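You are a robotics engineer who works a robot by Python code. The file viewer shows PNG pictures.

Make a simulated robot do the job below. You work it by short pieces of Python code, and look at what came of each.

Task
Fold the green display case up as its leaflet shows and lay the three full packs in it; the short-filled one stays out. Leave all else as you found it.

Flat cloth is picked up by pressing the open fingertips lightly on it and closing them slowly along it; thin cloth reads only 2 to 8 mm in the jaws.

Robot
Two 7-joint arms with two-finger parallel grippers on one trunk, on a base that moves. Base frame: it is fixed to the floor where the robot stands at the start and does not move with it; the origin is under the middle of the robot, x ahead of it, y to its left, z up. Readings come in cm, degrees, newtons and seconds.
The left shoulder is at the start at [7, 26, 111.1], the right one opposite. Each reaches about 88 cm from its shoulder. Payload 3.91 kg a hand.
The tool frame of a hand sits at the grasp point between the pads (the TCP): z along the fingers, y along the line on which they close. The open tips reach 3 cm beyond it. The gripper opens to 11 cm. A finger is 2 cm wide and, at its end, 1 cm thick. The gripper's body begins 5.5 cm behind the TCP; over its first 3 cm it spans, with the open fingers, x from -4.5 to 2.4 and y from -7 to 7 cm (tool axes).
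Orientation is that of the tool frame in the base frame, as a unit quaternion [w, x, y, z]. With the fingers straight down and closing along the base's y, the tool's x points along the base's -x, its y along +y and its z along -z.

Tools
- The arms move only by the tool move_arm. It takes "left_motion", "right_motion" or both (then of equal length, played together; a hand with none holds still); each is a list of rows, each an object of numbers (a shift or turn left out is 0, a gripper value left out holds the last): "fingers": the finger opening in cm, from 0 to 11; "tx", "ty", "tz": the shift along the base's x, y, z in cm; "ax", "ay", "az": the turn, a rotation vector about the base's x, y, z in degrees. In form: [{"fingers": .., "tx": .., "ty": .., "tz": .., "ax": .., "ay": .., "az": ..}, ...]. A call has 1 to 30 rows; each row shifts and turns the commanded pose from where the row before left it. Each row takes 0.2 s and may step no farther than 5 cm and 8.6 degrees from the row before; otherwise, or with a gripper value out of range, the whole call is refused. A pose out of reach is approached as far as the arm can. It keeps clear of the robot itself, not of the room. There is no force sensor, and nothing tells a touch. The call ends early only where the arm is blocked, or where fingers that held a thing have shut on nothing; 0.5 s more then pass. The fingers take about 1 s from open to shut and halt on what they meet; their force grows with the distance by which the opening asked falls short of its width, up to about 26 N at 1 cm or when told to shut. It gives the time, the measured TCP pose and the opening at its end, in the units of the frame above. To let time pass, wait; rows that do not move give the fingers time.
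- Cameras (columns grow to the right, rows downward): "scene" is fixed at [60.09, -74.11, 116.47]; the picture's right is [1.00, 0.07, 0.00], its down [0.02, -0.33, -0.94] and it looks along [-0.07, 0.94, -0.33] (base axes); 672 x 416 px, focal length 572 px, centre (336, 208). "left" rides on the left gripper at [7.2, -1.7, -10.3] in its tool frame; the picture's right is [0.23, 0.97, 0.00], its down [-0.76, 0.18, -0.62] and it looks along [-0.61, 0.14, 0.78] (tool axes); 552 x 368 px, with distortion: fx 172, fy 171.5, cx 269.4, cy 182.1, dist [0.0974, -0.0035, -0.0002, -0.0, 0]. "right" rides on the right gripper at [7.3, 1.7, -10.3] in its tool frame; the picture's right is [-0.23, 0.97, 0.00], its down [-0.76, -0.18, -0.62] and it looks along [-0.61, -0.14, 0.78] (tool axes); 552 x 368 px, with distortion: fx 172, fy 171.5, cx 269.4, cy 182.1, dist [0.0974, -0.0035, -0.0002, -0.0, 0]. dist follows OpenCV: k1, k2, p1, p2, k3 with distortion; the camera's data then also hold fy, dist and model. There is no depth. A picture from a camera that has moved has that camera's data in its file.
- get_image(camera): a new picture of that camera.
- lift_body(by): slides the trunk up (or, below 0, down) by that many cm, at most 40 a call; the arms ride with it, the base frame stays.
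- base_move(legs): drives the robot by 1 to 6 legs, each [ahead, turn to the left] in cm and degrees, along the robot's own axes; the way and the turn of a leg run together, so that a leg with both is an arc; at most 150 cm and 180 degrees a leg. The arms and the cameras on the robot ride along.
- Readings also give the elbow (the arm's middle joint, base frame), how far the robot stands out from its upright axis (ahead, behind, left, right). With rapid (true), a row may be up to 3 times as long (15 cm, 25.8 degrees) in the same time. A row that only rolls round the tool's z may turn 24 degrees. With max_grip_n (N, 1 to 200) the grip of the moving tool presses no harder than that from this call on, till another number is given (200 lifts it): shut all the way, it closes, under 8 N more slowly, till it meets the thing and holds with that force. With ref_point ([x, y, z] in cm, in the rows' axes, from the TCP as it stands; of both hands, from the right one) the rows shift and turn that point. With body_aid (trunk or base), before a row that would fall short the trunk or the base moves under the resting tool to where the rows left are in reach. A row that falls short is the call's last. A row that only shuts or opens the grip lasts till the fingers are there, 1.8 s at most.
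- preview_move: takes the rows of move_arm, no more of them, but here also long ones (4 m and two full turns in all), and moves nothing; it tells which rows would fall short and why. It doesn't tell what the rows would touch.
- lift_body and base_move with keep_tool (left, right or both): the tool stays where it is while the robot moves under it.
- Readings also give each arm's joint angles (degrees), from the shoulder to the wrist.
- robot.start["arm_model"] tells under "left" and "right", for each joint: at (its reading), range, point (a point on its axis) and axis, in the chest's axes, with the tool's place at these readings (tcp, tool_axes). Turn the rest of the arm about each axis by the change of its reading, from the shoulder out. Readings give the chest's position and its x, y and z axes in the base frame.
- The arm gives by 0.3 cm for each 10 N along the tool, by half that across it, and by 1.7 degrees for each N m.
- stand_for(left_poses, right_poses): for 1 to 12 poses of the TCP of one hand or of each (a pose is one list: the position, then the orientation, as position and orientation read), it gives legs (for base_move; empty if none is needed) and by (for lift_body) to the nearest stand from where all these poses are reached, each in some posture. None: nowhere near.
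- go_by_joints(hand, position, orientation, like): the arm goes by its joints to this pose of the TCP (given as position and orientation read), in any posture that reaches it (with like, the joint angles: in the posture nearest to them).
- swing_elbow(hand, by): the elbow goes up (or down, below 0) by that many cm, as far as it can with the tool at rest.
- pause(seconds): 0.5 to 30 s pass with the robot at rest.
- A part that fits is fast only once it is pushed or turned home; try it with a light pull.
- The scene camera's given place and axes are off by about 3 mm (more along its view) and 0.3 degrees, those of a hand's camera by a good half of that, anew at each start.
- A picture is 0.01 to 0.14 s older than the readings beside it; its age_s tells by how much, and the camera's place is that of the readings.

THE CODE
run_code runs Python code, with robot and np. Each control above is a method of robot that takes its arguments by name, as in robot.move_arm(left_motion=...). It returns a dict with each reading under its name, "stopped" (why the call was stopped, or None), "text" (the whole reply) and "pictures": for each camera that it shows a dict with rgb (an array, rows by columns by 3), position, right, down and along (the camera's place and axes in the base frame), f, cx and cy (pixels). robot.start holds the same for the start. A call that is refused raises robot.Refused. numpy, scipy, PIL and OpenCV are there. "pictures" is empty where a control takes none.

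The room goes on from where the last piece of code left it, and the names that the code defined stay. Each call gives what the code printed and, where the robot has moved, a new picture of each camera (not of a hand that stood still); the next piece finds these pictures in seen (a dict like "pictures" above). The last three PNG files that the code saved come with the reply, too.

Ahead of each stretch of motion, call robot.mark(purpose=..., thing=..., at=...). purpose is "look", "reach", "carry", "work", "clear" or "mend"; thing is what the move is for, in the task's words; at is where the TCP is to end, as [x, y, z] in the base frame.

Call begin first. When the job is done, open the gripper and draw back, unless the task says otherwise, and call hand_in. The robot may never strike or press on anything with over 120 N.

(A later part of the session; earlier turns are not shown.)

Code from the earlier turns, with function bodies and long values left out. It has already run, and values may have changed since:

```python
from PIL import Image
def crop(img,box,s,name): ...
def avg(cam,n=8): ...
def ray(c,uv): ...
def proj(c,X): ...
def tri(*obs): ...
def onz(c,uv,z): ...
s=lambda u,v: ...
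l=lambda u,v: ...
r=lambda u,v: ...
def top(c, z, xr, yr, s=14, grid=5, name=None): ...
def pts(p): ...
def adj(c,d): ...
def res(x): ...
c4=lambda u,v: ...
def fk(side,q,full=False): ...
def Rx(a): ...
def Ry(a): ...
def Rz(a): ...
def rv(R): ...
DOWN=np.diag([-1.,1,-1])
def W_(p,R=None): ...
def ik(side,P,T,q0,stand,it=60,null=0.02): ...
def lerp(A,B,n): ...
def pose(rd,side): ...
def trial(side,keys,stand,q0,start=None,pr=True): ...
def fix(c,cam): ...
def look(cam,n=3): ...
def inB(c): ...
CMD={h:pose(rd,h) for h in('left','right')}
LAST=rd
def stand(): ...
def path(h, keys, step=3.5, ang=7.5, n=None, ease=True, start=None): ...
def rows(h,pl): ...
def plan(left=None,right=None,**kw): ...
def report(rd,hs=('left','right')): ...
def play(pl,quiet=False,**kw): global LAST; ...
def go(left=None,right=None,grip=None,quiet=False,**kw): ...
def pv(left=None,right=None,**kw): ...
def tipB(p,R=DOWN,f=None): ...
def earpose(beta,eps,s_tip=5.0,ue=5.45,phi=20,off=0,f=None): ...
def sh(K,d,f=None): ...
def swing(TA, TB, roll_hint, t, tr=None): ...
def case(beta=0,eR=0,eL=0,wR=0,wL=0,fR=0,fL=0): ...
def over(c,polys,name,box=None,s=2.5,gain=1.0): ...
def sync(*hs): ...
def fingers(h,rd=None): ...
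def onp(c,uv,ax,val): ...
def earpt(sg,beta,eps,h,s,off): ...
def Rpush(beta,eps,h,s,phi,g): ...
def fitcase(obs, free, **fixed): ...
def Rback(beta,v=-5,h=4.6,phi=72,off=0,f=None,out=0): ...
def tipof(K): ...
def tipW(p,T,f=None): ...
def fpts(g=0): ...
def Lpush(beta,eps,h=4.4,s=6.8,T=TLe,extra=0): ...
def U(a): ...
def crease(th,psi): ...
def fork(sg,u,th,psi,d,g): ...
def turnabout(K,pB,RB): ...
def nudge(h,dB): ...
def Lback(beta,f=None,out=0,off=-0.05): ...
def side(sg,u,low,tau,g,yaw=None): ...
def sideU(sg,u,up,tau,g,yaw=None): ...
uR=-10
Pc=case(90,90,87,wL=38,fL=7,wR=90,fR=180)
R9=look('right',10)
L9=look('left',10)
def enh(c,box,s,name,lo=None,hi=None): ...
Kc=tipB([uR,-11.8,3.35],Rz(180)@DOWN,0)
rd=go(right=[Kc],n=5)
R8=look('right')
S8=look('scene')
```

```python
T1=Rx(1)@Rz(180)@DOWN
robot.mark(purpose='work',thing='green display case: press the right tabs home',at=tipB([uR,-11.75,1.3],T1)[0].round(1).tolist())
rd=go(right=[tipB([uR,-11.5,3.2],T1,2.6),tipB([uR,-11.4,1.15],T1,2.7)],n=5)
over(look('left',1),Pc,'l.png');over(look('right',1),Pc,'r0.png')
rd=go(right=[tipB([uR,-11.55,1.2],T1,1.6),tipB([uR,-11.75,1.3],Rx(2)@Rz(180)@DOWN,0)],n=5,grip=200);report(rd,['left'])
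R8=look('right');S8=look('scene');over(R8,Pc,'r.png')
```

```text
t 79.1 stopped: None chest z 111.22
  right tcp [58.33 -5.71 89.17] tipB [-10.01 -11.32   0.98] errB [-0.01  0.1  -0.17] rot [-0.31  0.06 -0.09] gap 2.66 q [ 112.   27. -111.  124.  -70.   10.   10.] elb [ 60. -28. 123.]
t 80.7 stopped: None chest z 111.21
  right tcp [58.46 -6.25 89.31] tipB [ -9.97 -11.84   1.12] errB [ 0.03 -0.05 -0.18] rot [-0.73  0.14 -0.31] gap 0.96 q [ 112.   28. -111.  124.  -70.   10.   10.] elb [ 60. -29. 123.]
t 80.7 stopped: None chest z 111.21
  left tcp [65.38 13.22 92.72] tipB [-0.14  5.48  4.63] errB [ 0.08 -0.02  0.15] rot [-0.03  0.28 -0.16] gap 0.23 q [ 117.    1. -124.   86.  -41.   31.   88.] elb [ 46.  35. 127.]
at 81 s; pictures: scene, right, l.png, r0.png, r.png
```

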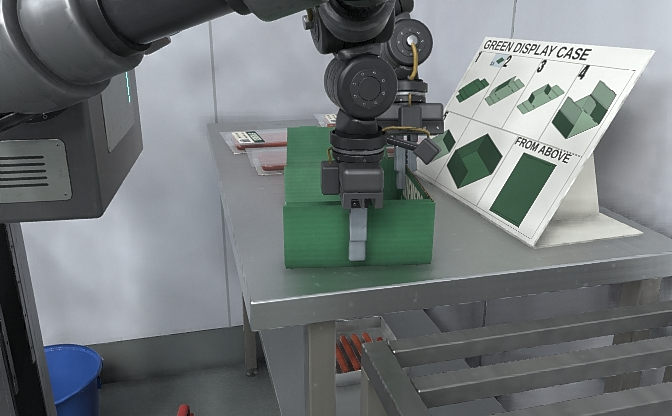

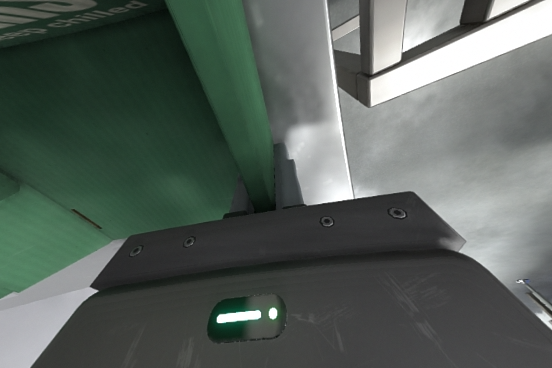

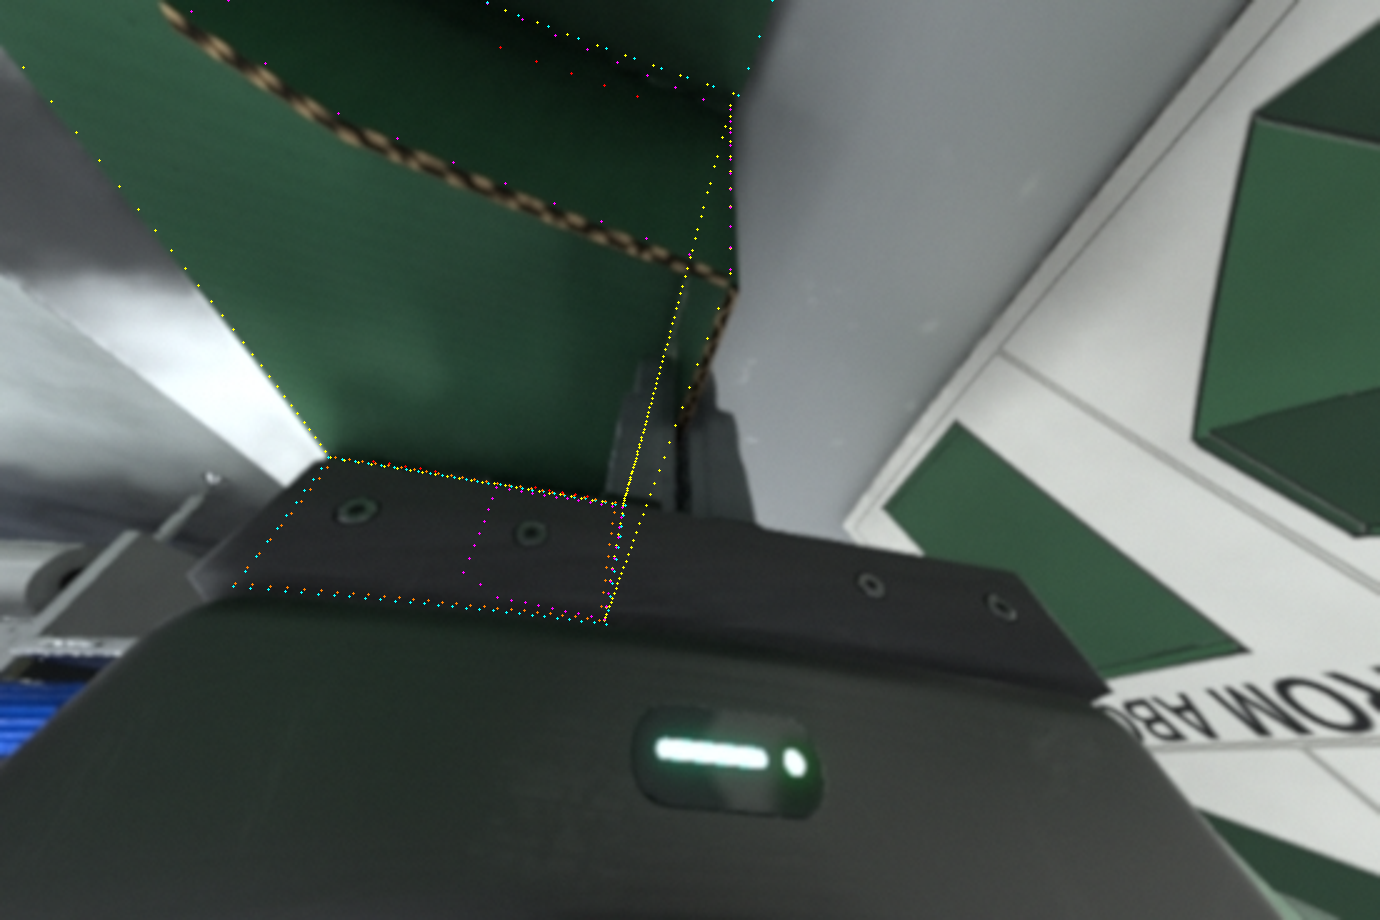

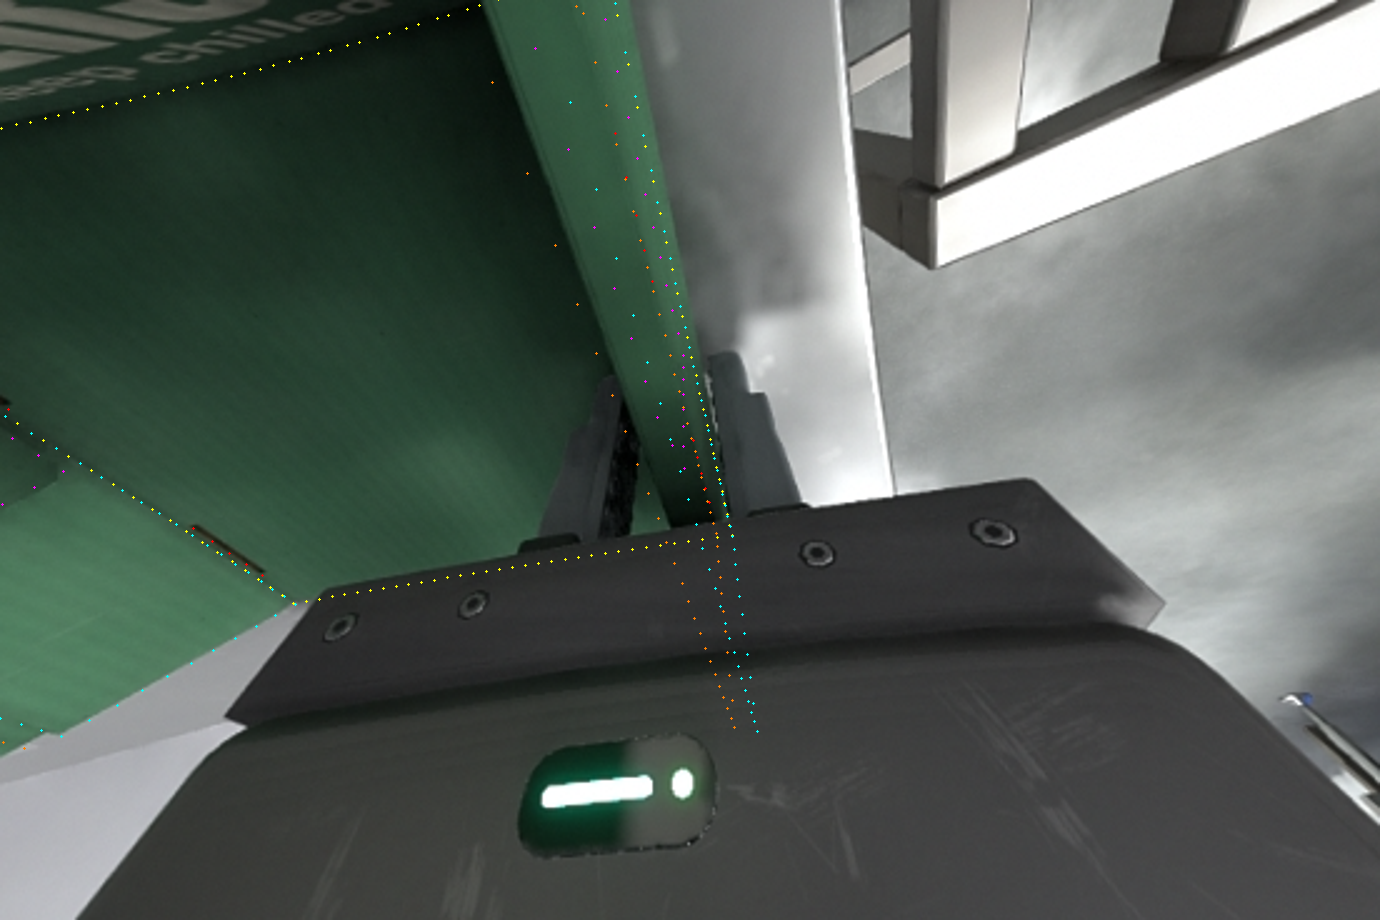

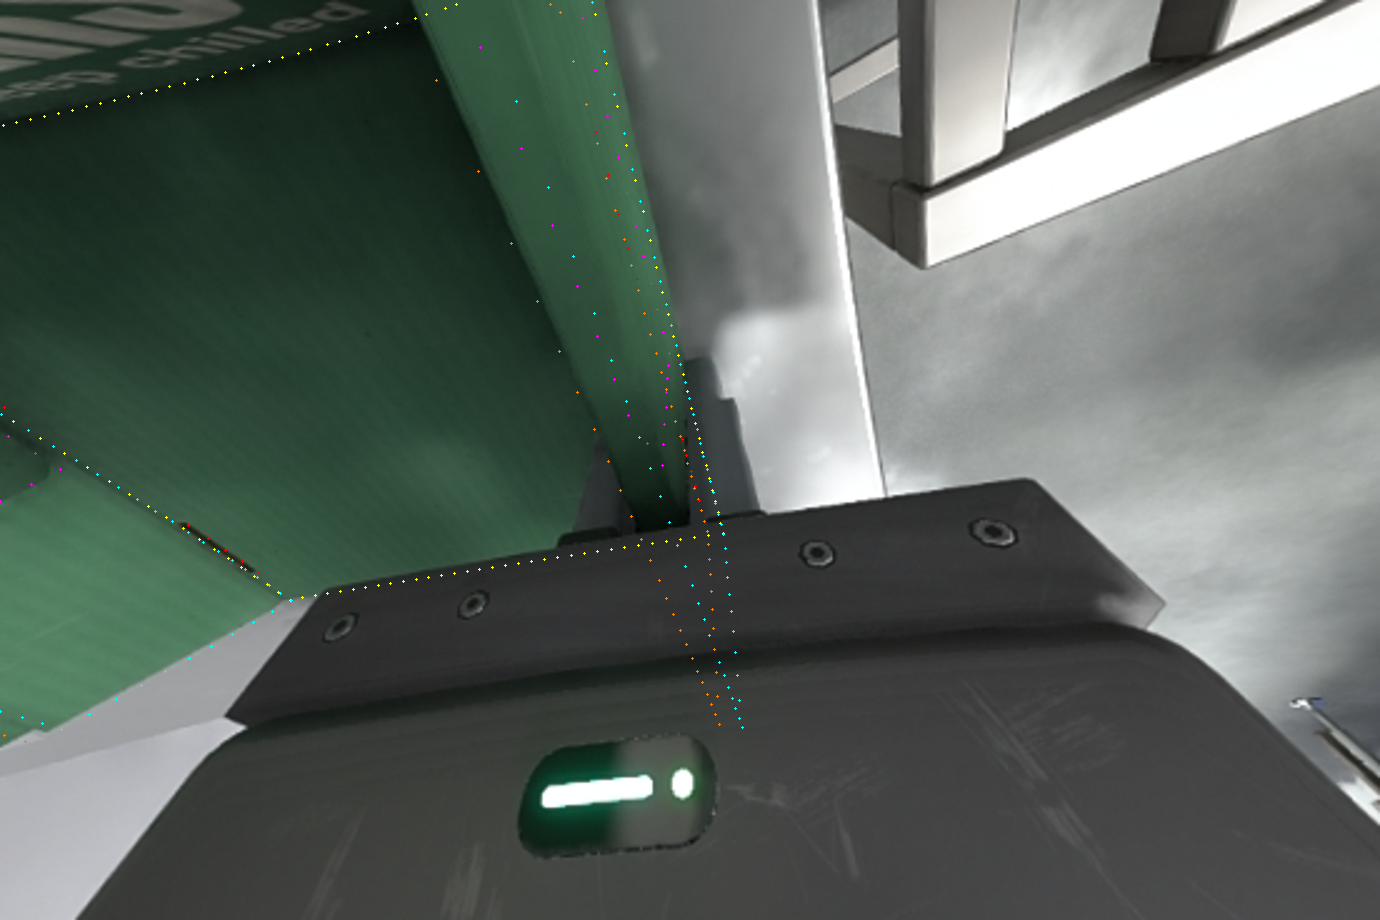

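```python
Sa1=look('scene',6)
robot.mark(purpose='work',thing='green display case: seat the right tabs',at=tipB([uR,-11.75,0.9],T1)[0].round(1).tolist())
rd=go(right=[tipB([uR,-11.78,0.85],Rx(0.5)@Rz(180)@DOWN,0)],n=4,grip=6);report(rd,['left'])
Sa2=look('scene',6)
def stack(cs,box,s,name):
    ims=[np.array(Image.fromarray(c['rgb']).crop(box).resize(((box[2]-box[0])*s,(box[3]-box[1])*s),Image.BICUBIC)) for c in cs]
    Image.fromarray(np.hstack(ims)).save(name)
stack([Sa1,Sa2],(275,185,345,275),10,'a.png');stack([Sa1,Sa2],(375,185,445,275),10,'b.png');over(look('right'),Pc,'r.png')
```

```text
t 81.6 stopped: None chest z 111.23
  right tcp [58.53 -6.09 89.27] tipB [ -9.87 -11.73   1.08] errB [0.13 0.05 0.23] rot [ 0.07 -0.04 -0.32] gap 1.03 q [ 112.   28. -111.  124.  -70.   10.   10.] elb [ 60. -29. 123.]
t 81.6 stopped: None chest z 111.23
  left tcp [65.4  13.3  92.63] tipB [-0.11  5.55  4.54] errB [0.12 0.05 0.06] rot [-0.12  0.23  0.01] gap 0.23 q [ 117.    1. -124.   86.  -41.   31.   88.] elb [ 46.  35. 127.]
at 82 s; pictures: scene, a.png, b.png, r.png
```

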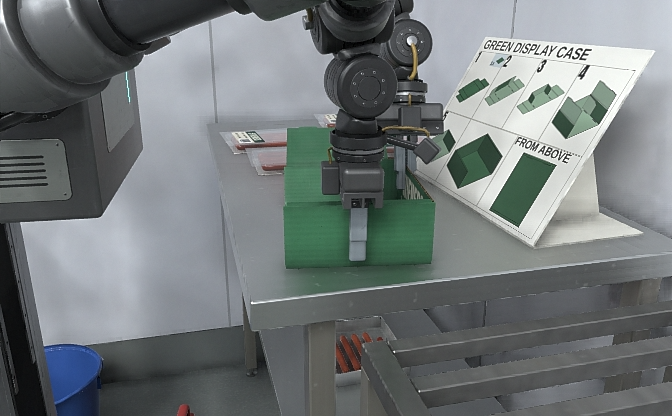

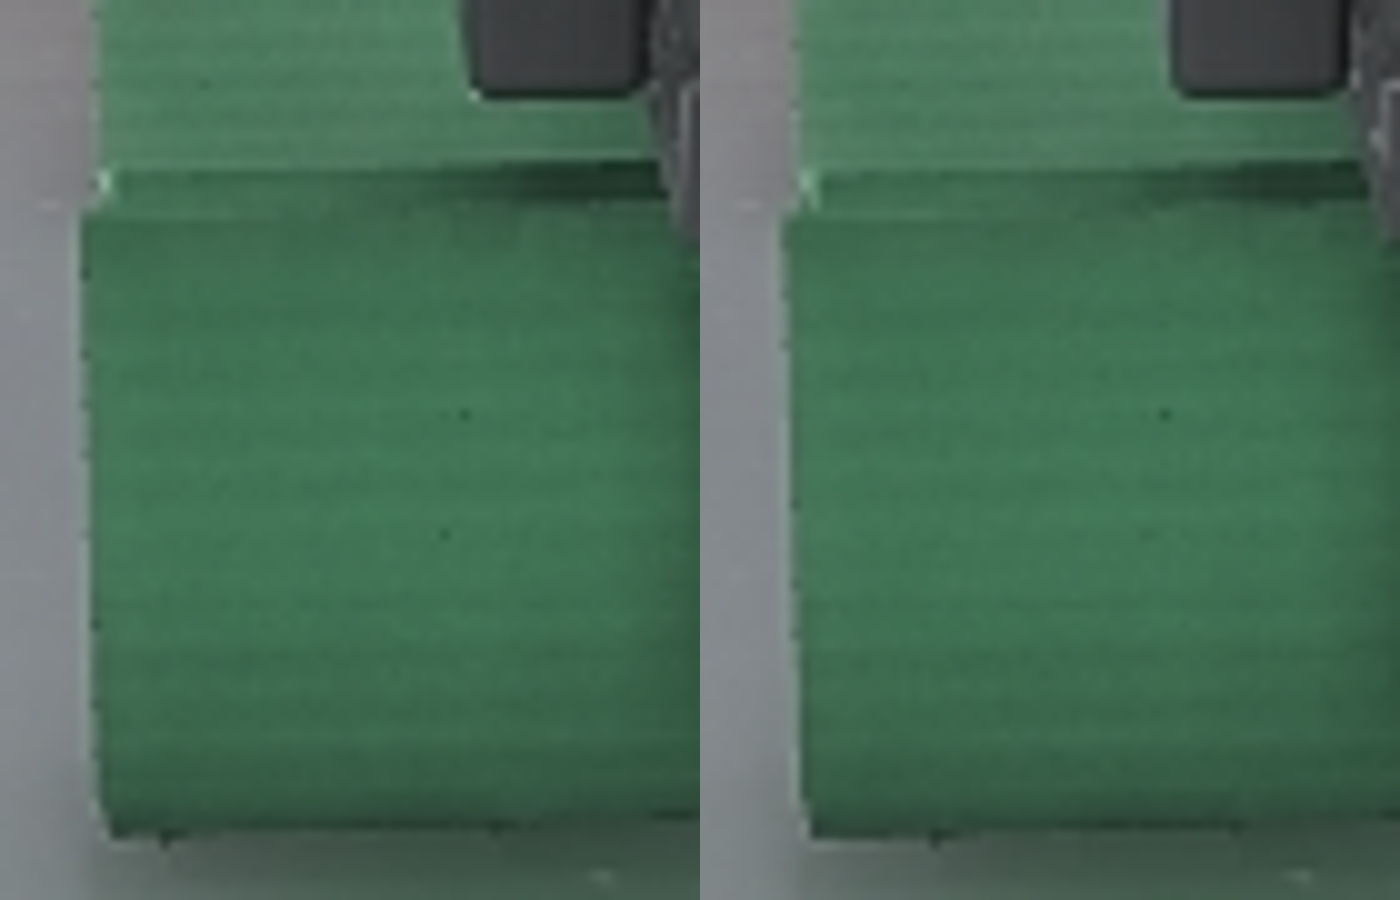

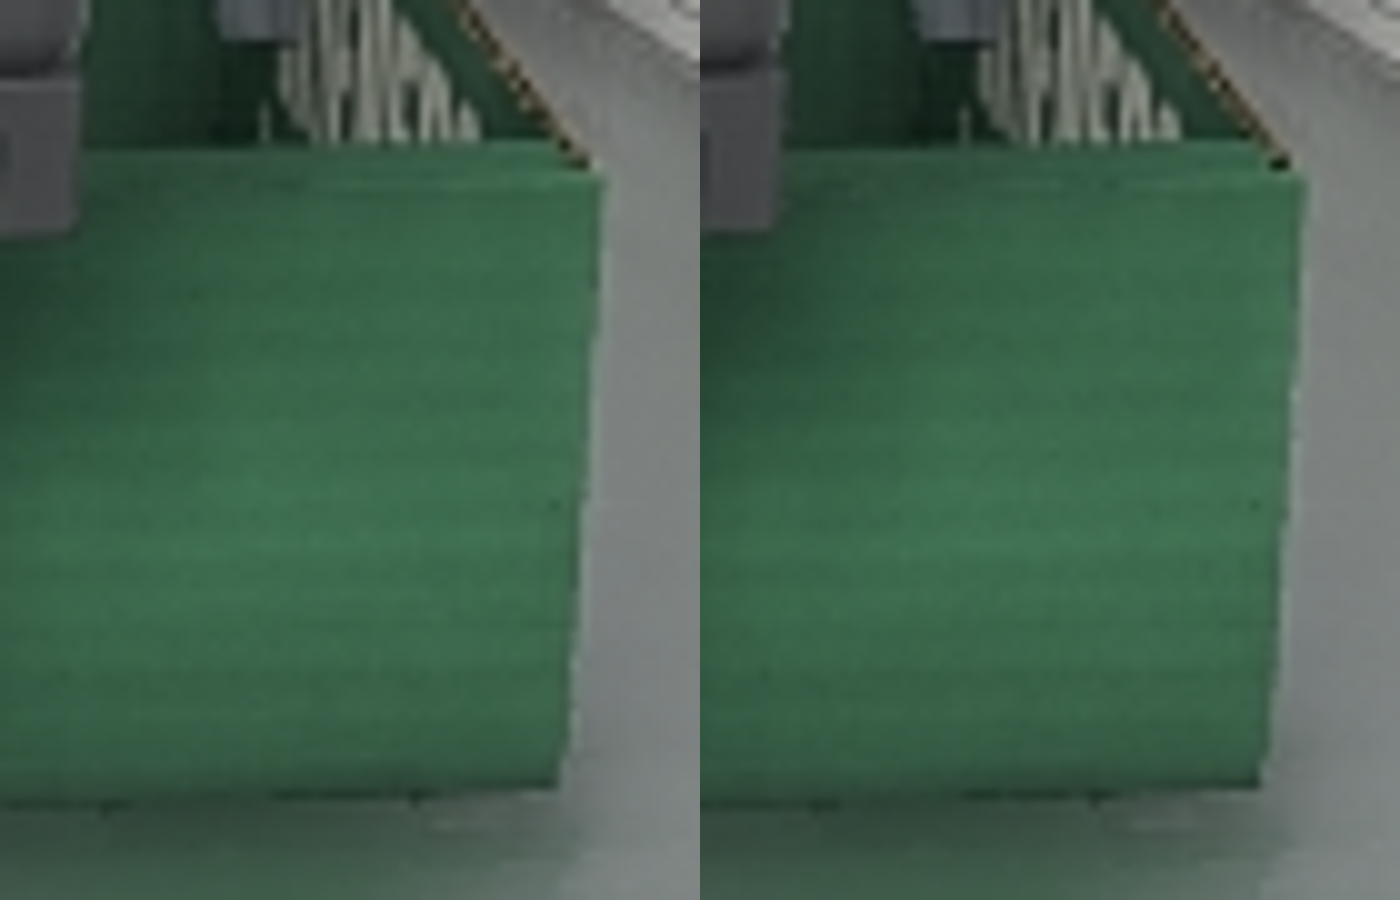

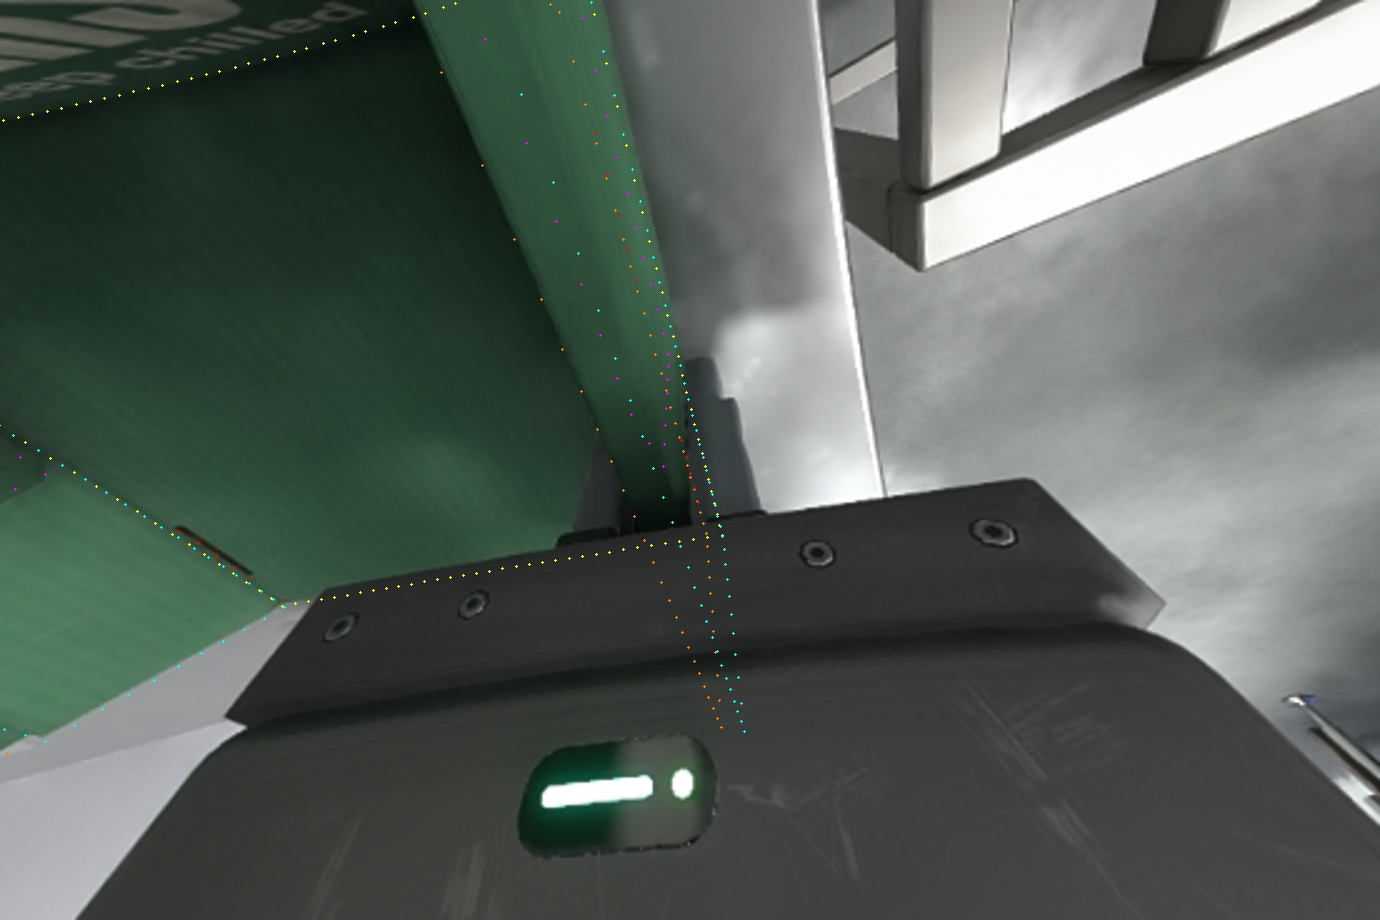

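```python
rd=go(right=[tipB([uR,-11.78,0.25],Rx(0.5)@Rz(180)@DOWN,0)],n=4,grip=5);report(rd,['left'])
Sa3=look('scene',6)
stack([Sa2,Sa3],(275,185,345,275),10,'a.png');stack([Sa2,Sa3],(375,185,445,275),10,'b.png');over(look('right'),Pc,'r.png')
```

```text
t 82.7 stopped: None chest z 111.22
  right tcp [58.41 -6.18 88.5 ] tipB [-10.   -11.81   0.31] errB [-0.   -0.02  0.06] rot [-0.05 -0.15 -0.32] gap 1.07 q [ 111.   28. -112.  124.  -70.    9.   10.] elb [ 60. -29. 123.]
t 82.7 stopped: None chest z 111.22
  left tcp [65.4  13.29 92.63] tipB [-0.11  5.53  4.55] errB [0.11 0.04 0.06] rot [-0.2   0.31 -0.08] gap 0.23 q [ 117.    1. -124.   86.  -41.   31.   88.] elb [ 46.  35. 127.]
at 83 s; pictures: scene, right, a.png, b.png, r.png
```

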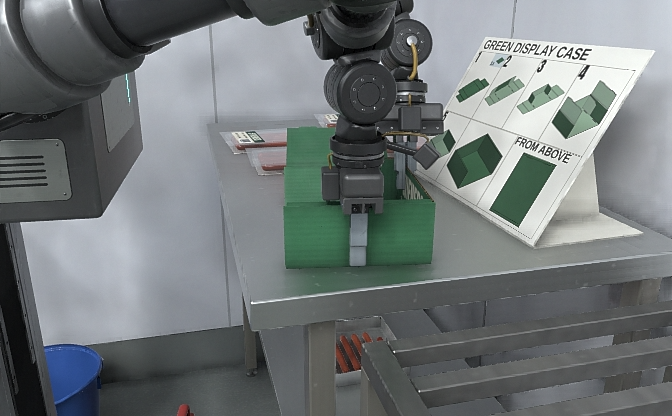

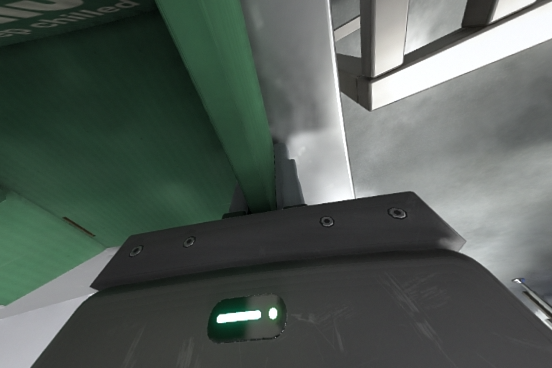

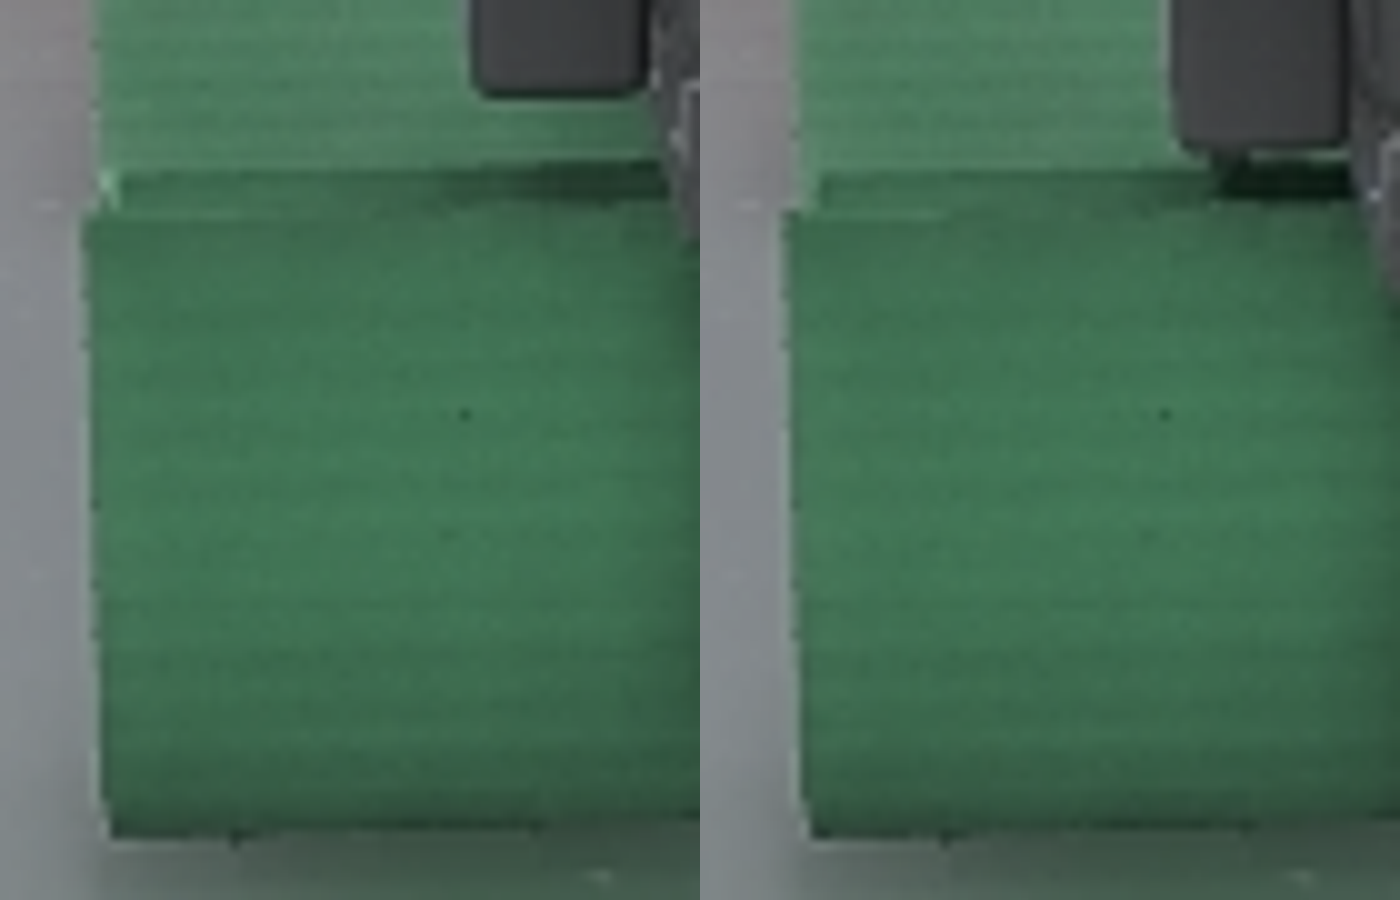

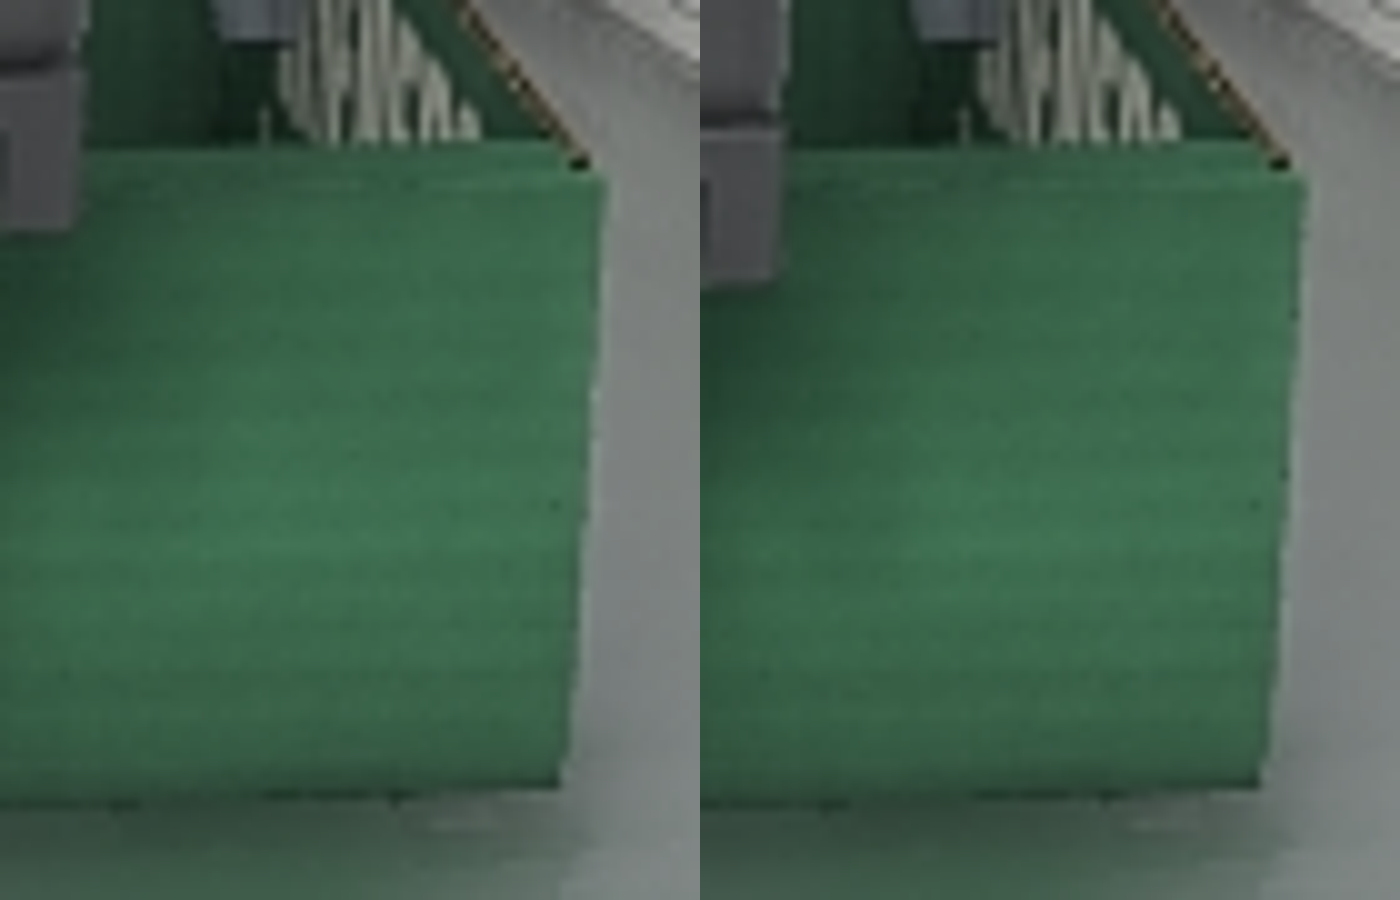

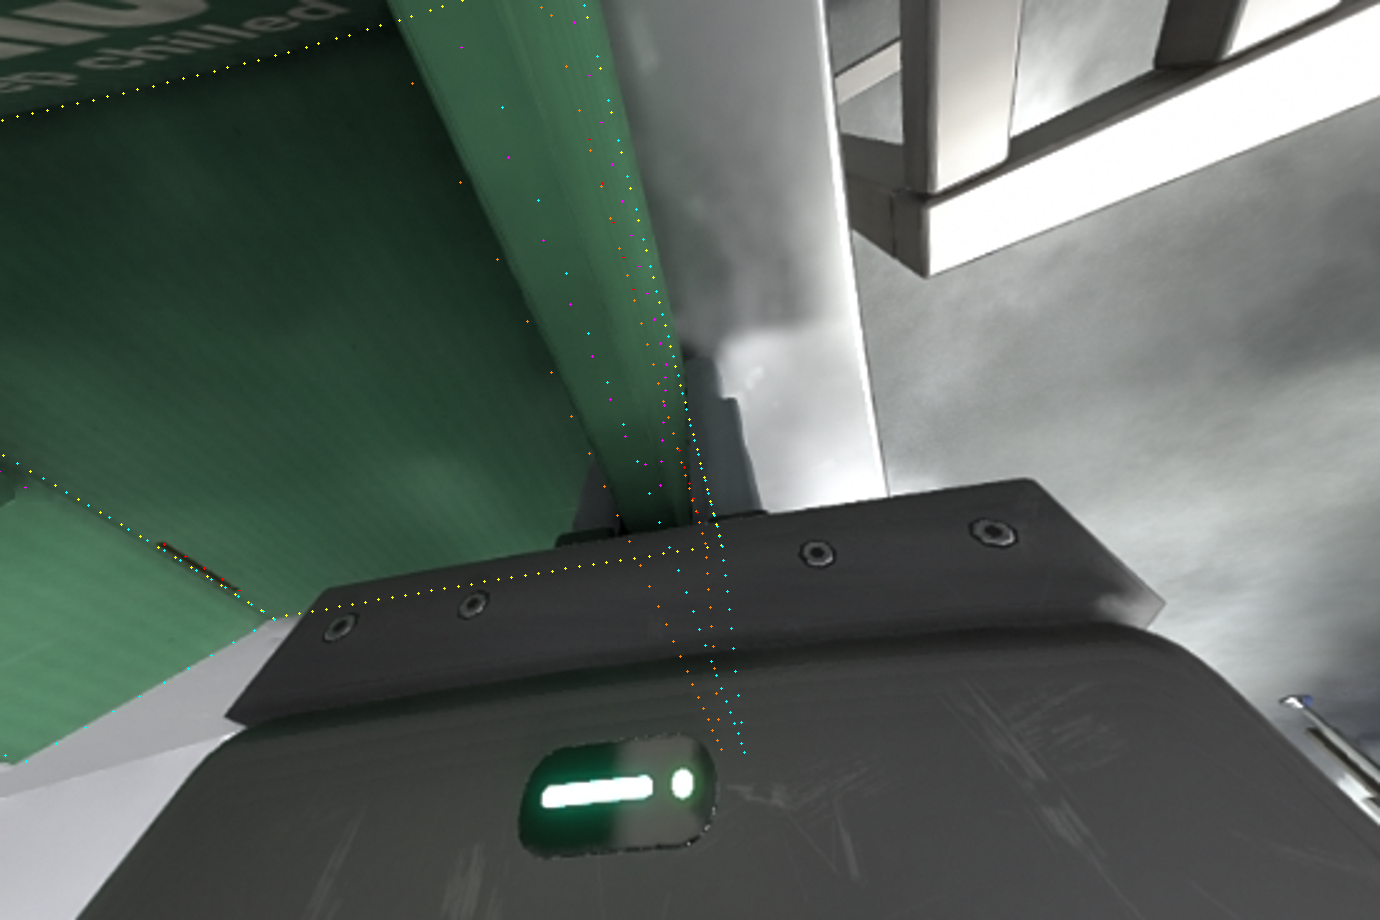

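```python
T0=Rx(0)@Rz(180)@DOWN
robot.mark(purpose='work',thing='green display case: press the right tabs home',at=tipB([uR,-11.75,0.6],T0)[0].round(1).tolist())
go(right=[tipB([uR,-11.7,0.5],T0,2),tipB([uR,-11.72,2.1],T0,2)],n=4)
Sb0=look('scene',3);Rb0=look('right',2)
go(right=[tipB([uR,-11.72,2.1],T0,0)],n=1,grip=20)
Sb1=look('scene',3)
rd=go(right=[tipB([uR,-11.72,0.6],T0,0)],n=6);report(rd,['left'])
Sb2=look('scene',6)
stack([Sa3,Sb0,Sb1,Sb2],(277,190,312,235),10,'a.png');stack([Sa3,Sb0,Sb1,Sb2],(405,190,440,235),10,'b.png');over(look('right'),Pc,'r.png')
```

```text
t 83.9 stopped: None chest z 111.22
  right tcp [58.6  -6.03 90.15] tipB [ -9.79 -11.71   1.96] errB [ 0.21  0.01 -0.14] rot [-0.01 -0.11 -0.2 ] gap 1.99 q [ 112.   27. -110.  124.  -71.   11.   10.] elb [ 59. -29. 123.]
t 84.9 stopped: None chest z 111.21
  right tcp [58.73 -6.08 90.13] tipB [ -9.67 -11.78   1.94] errB [ 0.33 -0.06 -0.16] rot [-0.01 -0.11 -0.09] gap 0.91 q [ 112.   28. -110.  124.  -71.   11.   10.] elb [ 59. -29. 123.]
t 86.7 stopped: None chest z 111.19
  right tcp [58.5  -6.16 89.47] tipB [ -9.9  -11.83   1.28] errB [ 0.09 -0.11  0.68] rot [-0.14 -0.33 -0.32] gap 0.94 q [ 112.   27. -112.  124.  -70.   10.   10.] elb [ 60. -29. 123.]
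t 86.7 stopped: None chest z 111.19
  left tcp [65.29 13.35 92.67] tipB [-0.2   5.62  4.58] errB [0.02 0.12 0.1 ] rot [-0.04  0.14  0.02] gap 0.23 q [ 117.    1. -124.   86.  -41.   31.   88.] elb [ 46.  35. 126.]
at 87 s; pictures: scene, right, a.png, b.png, r.png
```

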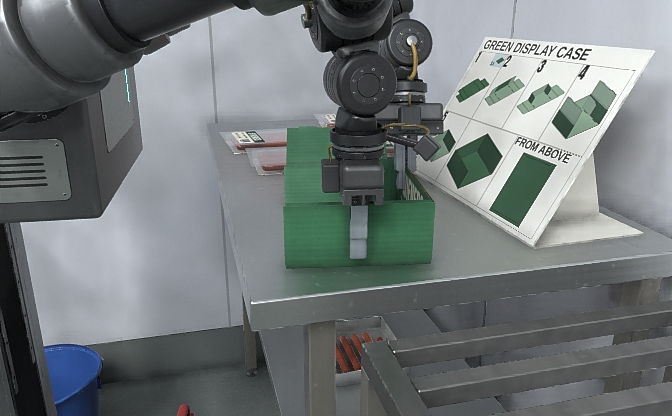

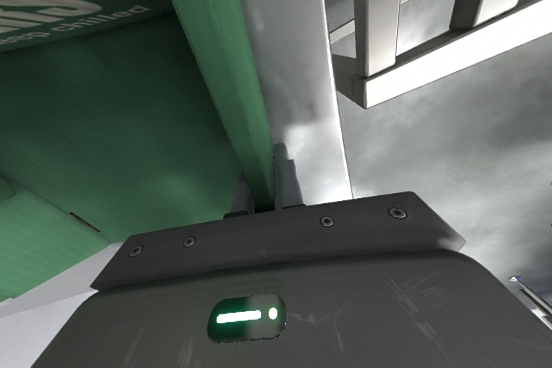

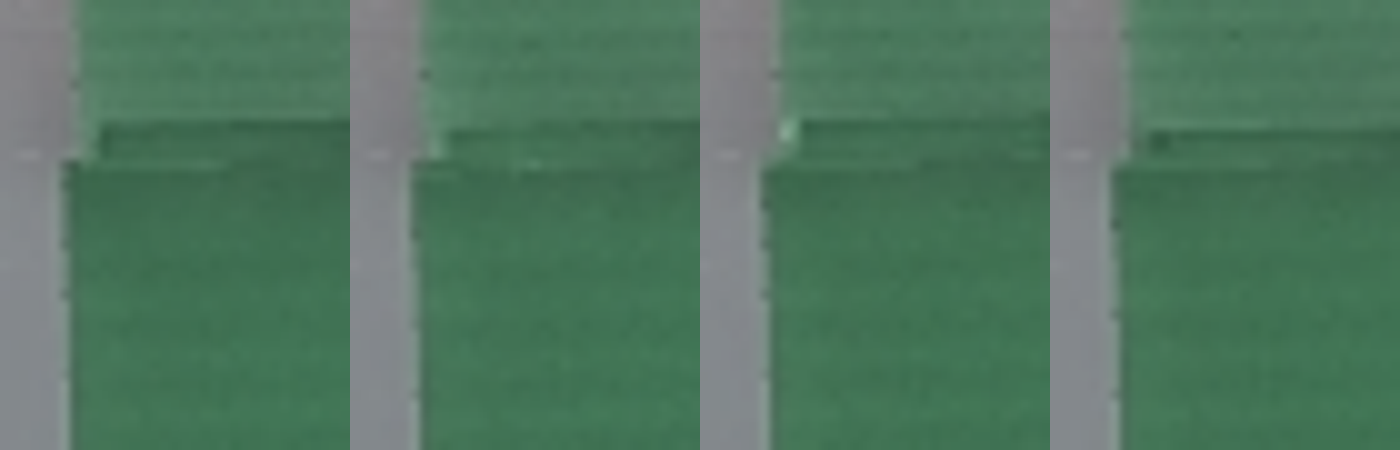

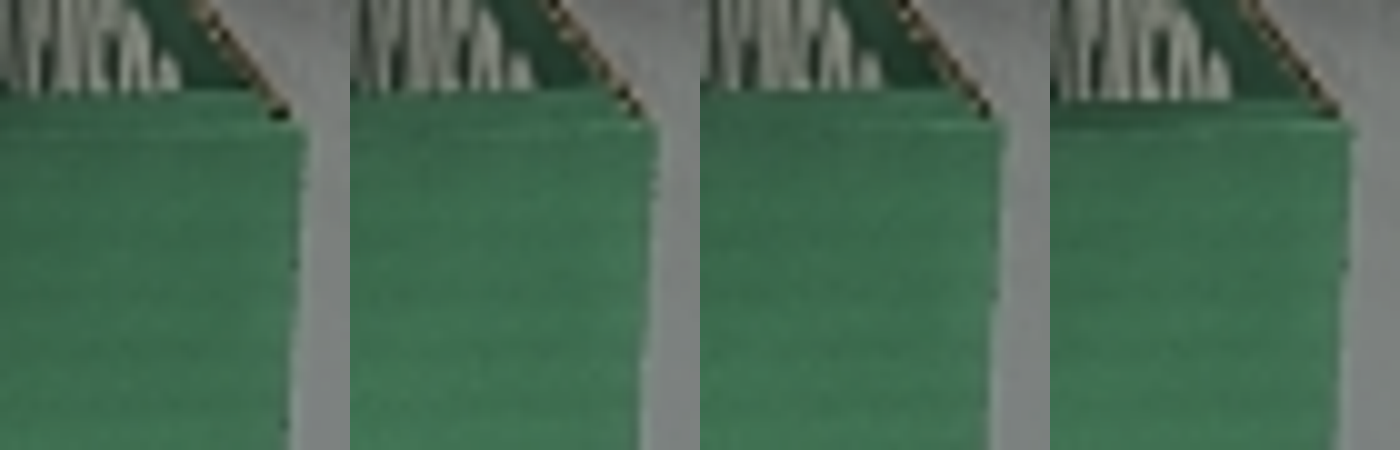

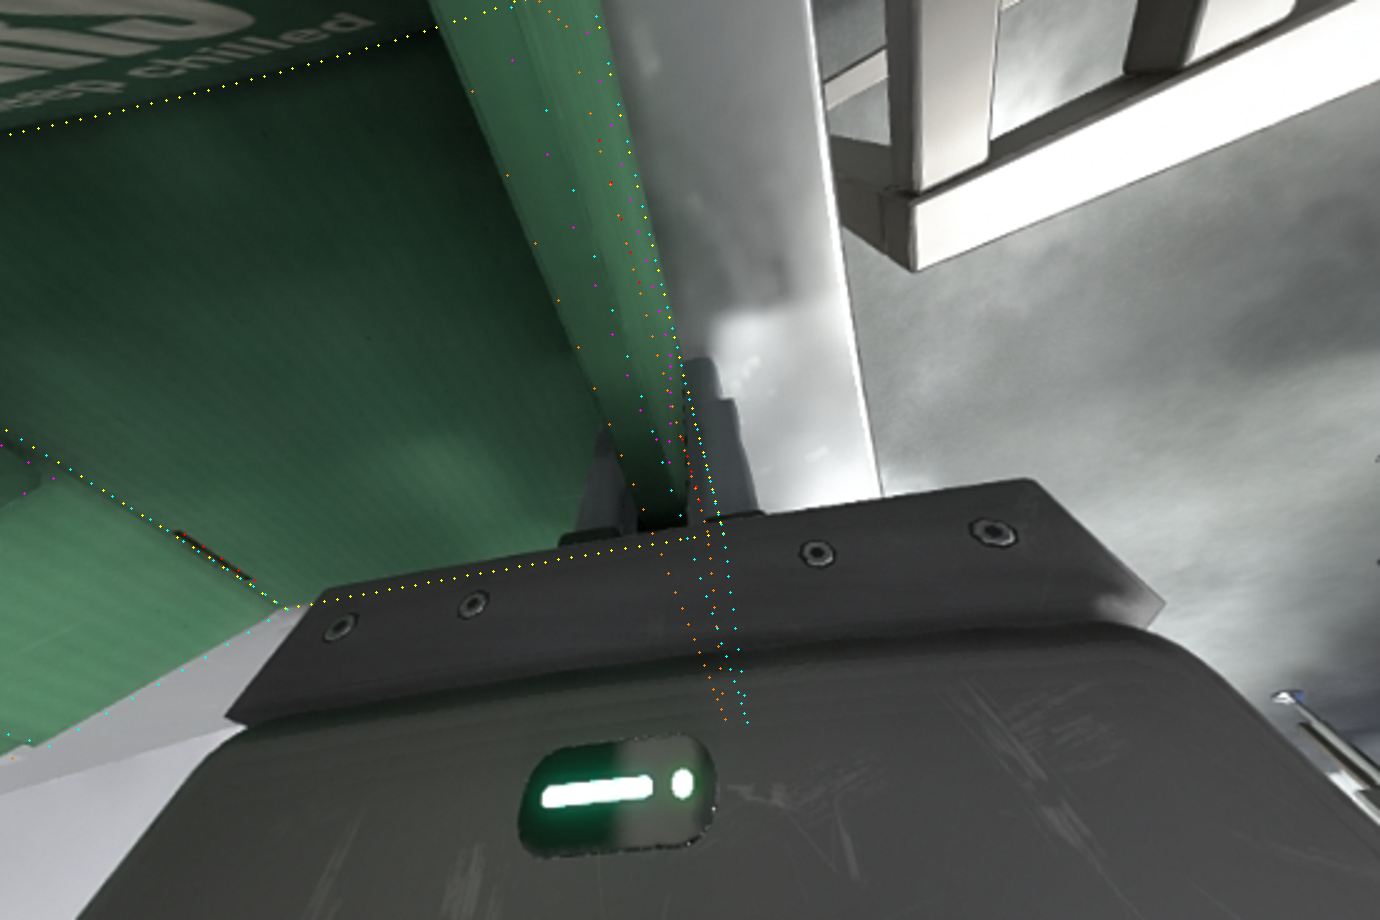

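```python
uL=-10
def sL(low,tau,g):return side(1,uL,low,tau,g,180)
def sLU(up,tau,g):return sideU(1,uL,up,tau,g,180)
Kpre=sLU((12.6,8.8),60,5)
A=CMD['left'];Kup=(A[0]-6*A[1][:,2],A[1],3)
Tm=[swing(Kup[1],Kpre[1],90,t) for t in np.linspace(0,1,11)]
kL1=[(A[0]-0.4*A[1][:,2],A[1],2),Kup]
kL2=[tipW([-2,15,14.5],Tm[3],3),tipW([-7,25.5,14.5],Tm[8],3.5),sLU((15.5,12),60,4.5),Kpre]
k1=[sLU(*a) for a in[((10.4,9.5),60,6.5),((7.5,11.6),60,8),((4.4,12.9),60,8),((2.2,13.4),60,8),((0,13.6),60,8),((-1.6,13.4),58,7.8)]]
k2=[sL(*a) for a in[((1.6,6.4),53,7.5),((0.45,6.6),40,6.8),((0.45,6.6),20,6.3),((0.4,6),3,5.3),((0.35,4.6),0,4.5),((0.35,3),0,4.1),((0.35,1.7),0,3.7)]]
trial('left',kL1+kL2+k1[::2]+k2[::2],stand(),LAST['left_joint angles'])
x=pv(left=kL1+kL2+k1+k2,step=3)
if 'every row' in x['text']:
    go(right=[tipB([uR+0.05,-11.75,1.2],T0,0)],n=2)
    robot.mark(purpose='reach',thing='green display case: left flap',at=Kpre[0].round(1).tolist())
    go(left=kL1,step=2.5,quiet=True)
    L10=look('left',8);enh(L10,(100,120,300,220),7,'b.png',hi=110)
    go(left=kL2,step=3)
    Pc=case(86,90,87,wL=38,fL=7,wR=90,fR=180)
    over(look('left'),Pc,'l.png');S8=look('scene');over(S8,Pc,'s.png',(260,100,460,290),6)
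```

```text
[65.3 13.3 93. ] [ 116.    2. -122.   86.  -44.   30.   87.] err 0.0 0.0 elbow [ 46.  35. 126.] j5 [ 61.  19. 118.]
   [65.1 14.8 98.4] [ 120.    5. -118.   86.  -49.   35.   85.] err 0.0 0.0 elbow [ 44.  37. 129.] j5 [ 60.  20. 123.]
   [ 61.9  23.  102.3] [ 123.   25. -117.   98.  -42.   36.   55.] err 0.0 0.0 elbow [ 38.  49. 129.] j5 [ 56.  34. 125.]
   [ 55.2  33.5 101.6] [ 116.   54. -116.  108.  -33.   42.   -1.] err 0.0 0.0 elbow [ 27.  62. 121.] j5 [ 48.  51. 118.]
   [51.7 36.6 96.4] [ 108.   63. -117.  109.  -26.   44.  -27.] err 0.0 0.0 elbow [ 23.  64. 116.] j5 [ 44.  56. 111.]
   [52.1 33.9 93. ] [ 101.   60. -115.  111.  -24.   38.  -28.] err 0.0 0.0 elbow [ 25.  64. 114.] j5 [ 45.  54. 107.]
   [52.4 32.1 93. ] [  99.   59. -112.  112.  -24.   35.  -26.] err 0.0 0.0 elbow [ 26.  64. 113.] j5 [ 45.  52. 107.]
   [53.3 26.5 95.8] [  99.   54. -106.  116.  -24.   29.  -18.] err 0.0 0.0 elbow [ 29.  62. 114.] j5 [ 46.  47. 110.]
   [54.  22.2 96.5] [  97.   49. -103.  118.  -23.   23.  -14.] err 0.0 0.0 elbow [ 32.  61. 114.] j5 [ 48.  44. 110.]
   [54.4 19.1 96.4] [ 100.   42. -103.  119.  -29.   18.   -9.] err 0.0 0.0 elbow [ 35.  58. 116.] j5 [ 49.  39. 113.]
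   [54.9 15.9 95.7] [ 114.   19. -105.  114.  -53.   17.    5.] err 0.0 0.0 elbow [ 42.  46. 125.] j5 [ 51.  25. 120.]
   [55.  15.5 92.8] [ 117.    4. -111.  107.  -64.   21.    8.] err 0.0 0.0 elbow [ 45.  36. 127.] j5 [ 52.  15. 119.]
   [54.9 15.9 89.9] [ 114.    4. -113.  107.  -63.   17.    8.] err 0.0 0.0 elbow [ 46.  36. 125.] j5 [ 53.  16. 116.]
35 rows: every row is in reach
t 87.5 stopped: None chest z 111.21
  right tcp [58.5  -6.17 89.47] tipB [ -9.9  -11.84   1.28] errB [ 0.04 -0.09  0.08] rot [-0.03 -0.34 -0.2 ] gap 0.9 q [ 112.   27. -112.  124.  -70.   10.   10.] elb [ 60. -28. 124.]
t 94.0 stopped: None chest z 111.26
  left tcp [52.12 33.91 92.94] tipB [-10.01  26.16   6.24] errB [-0.    0.05 -0.04] rot [ 0.18 -0.06 -0.28] gap 4.94 q [ 106.   59. -123.  111.  -18.   39.  -26.] elb [ 25.  64. 116.]
at 94 s; pictures: scene, left, b.png, l.png, s.png
```

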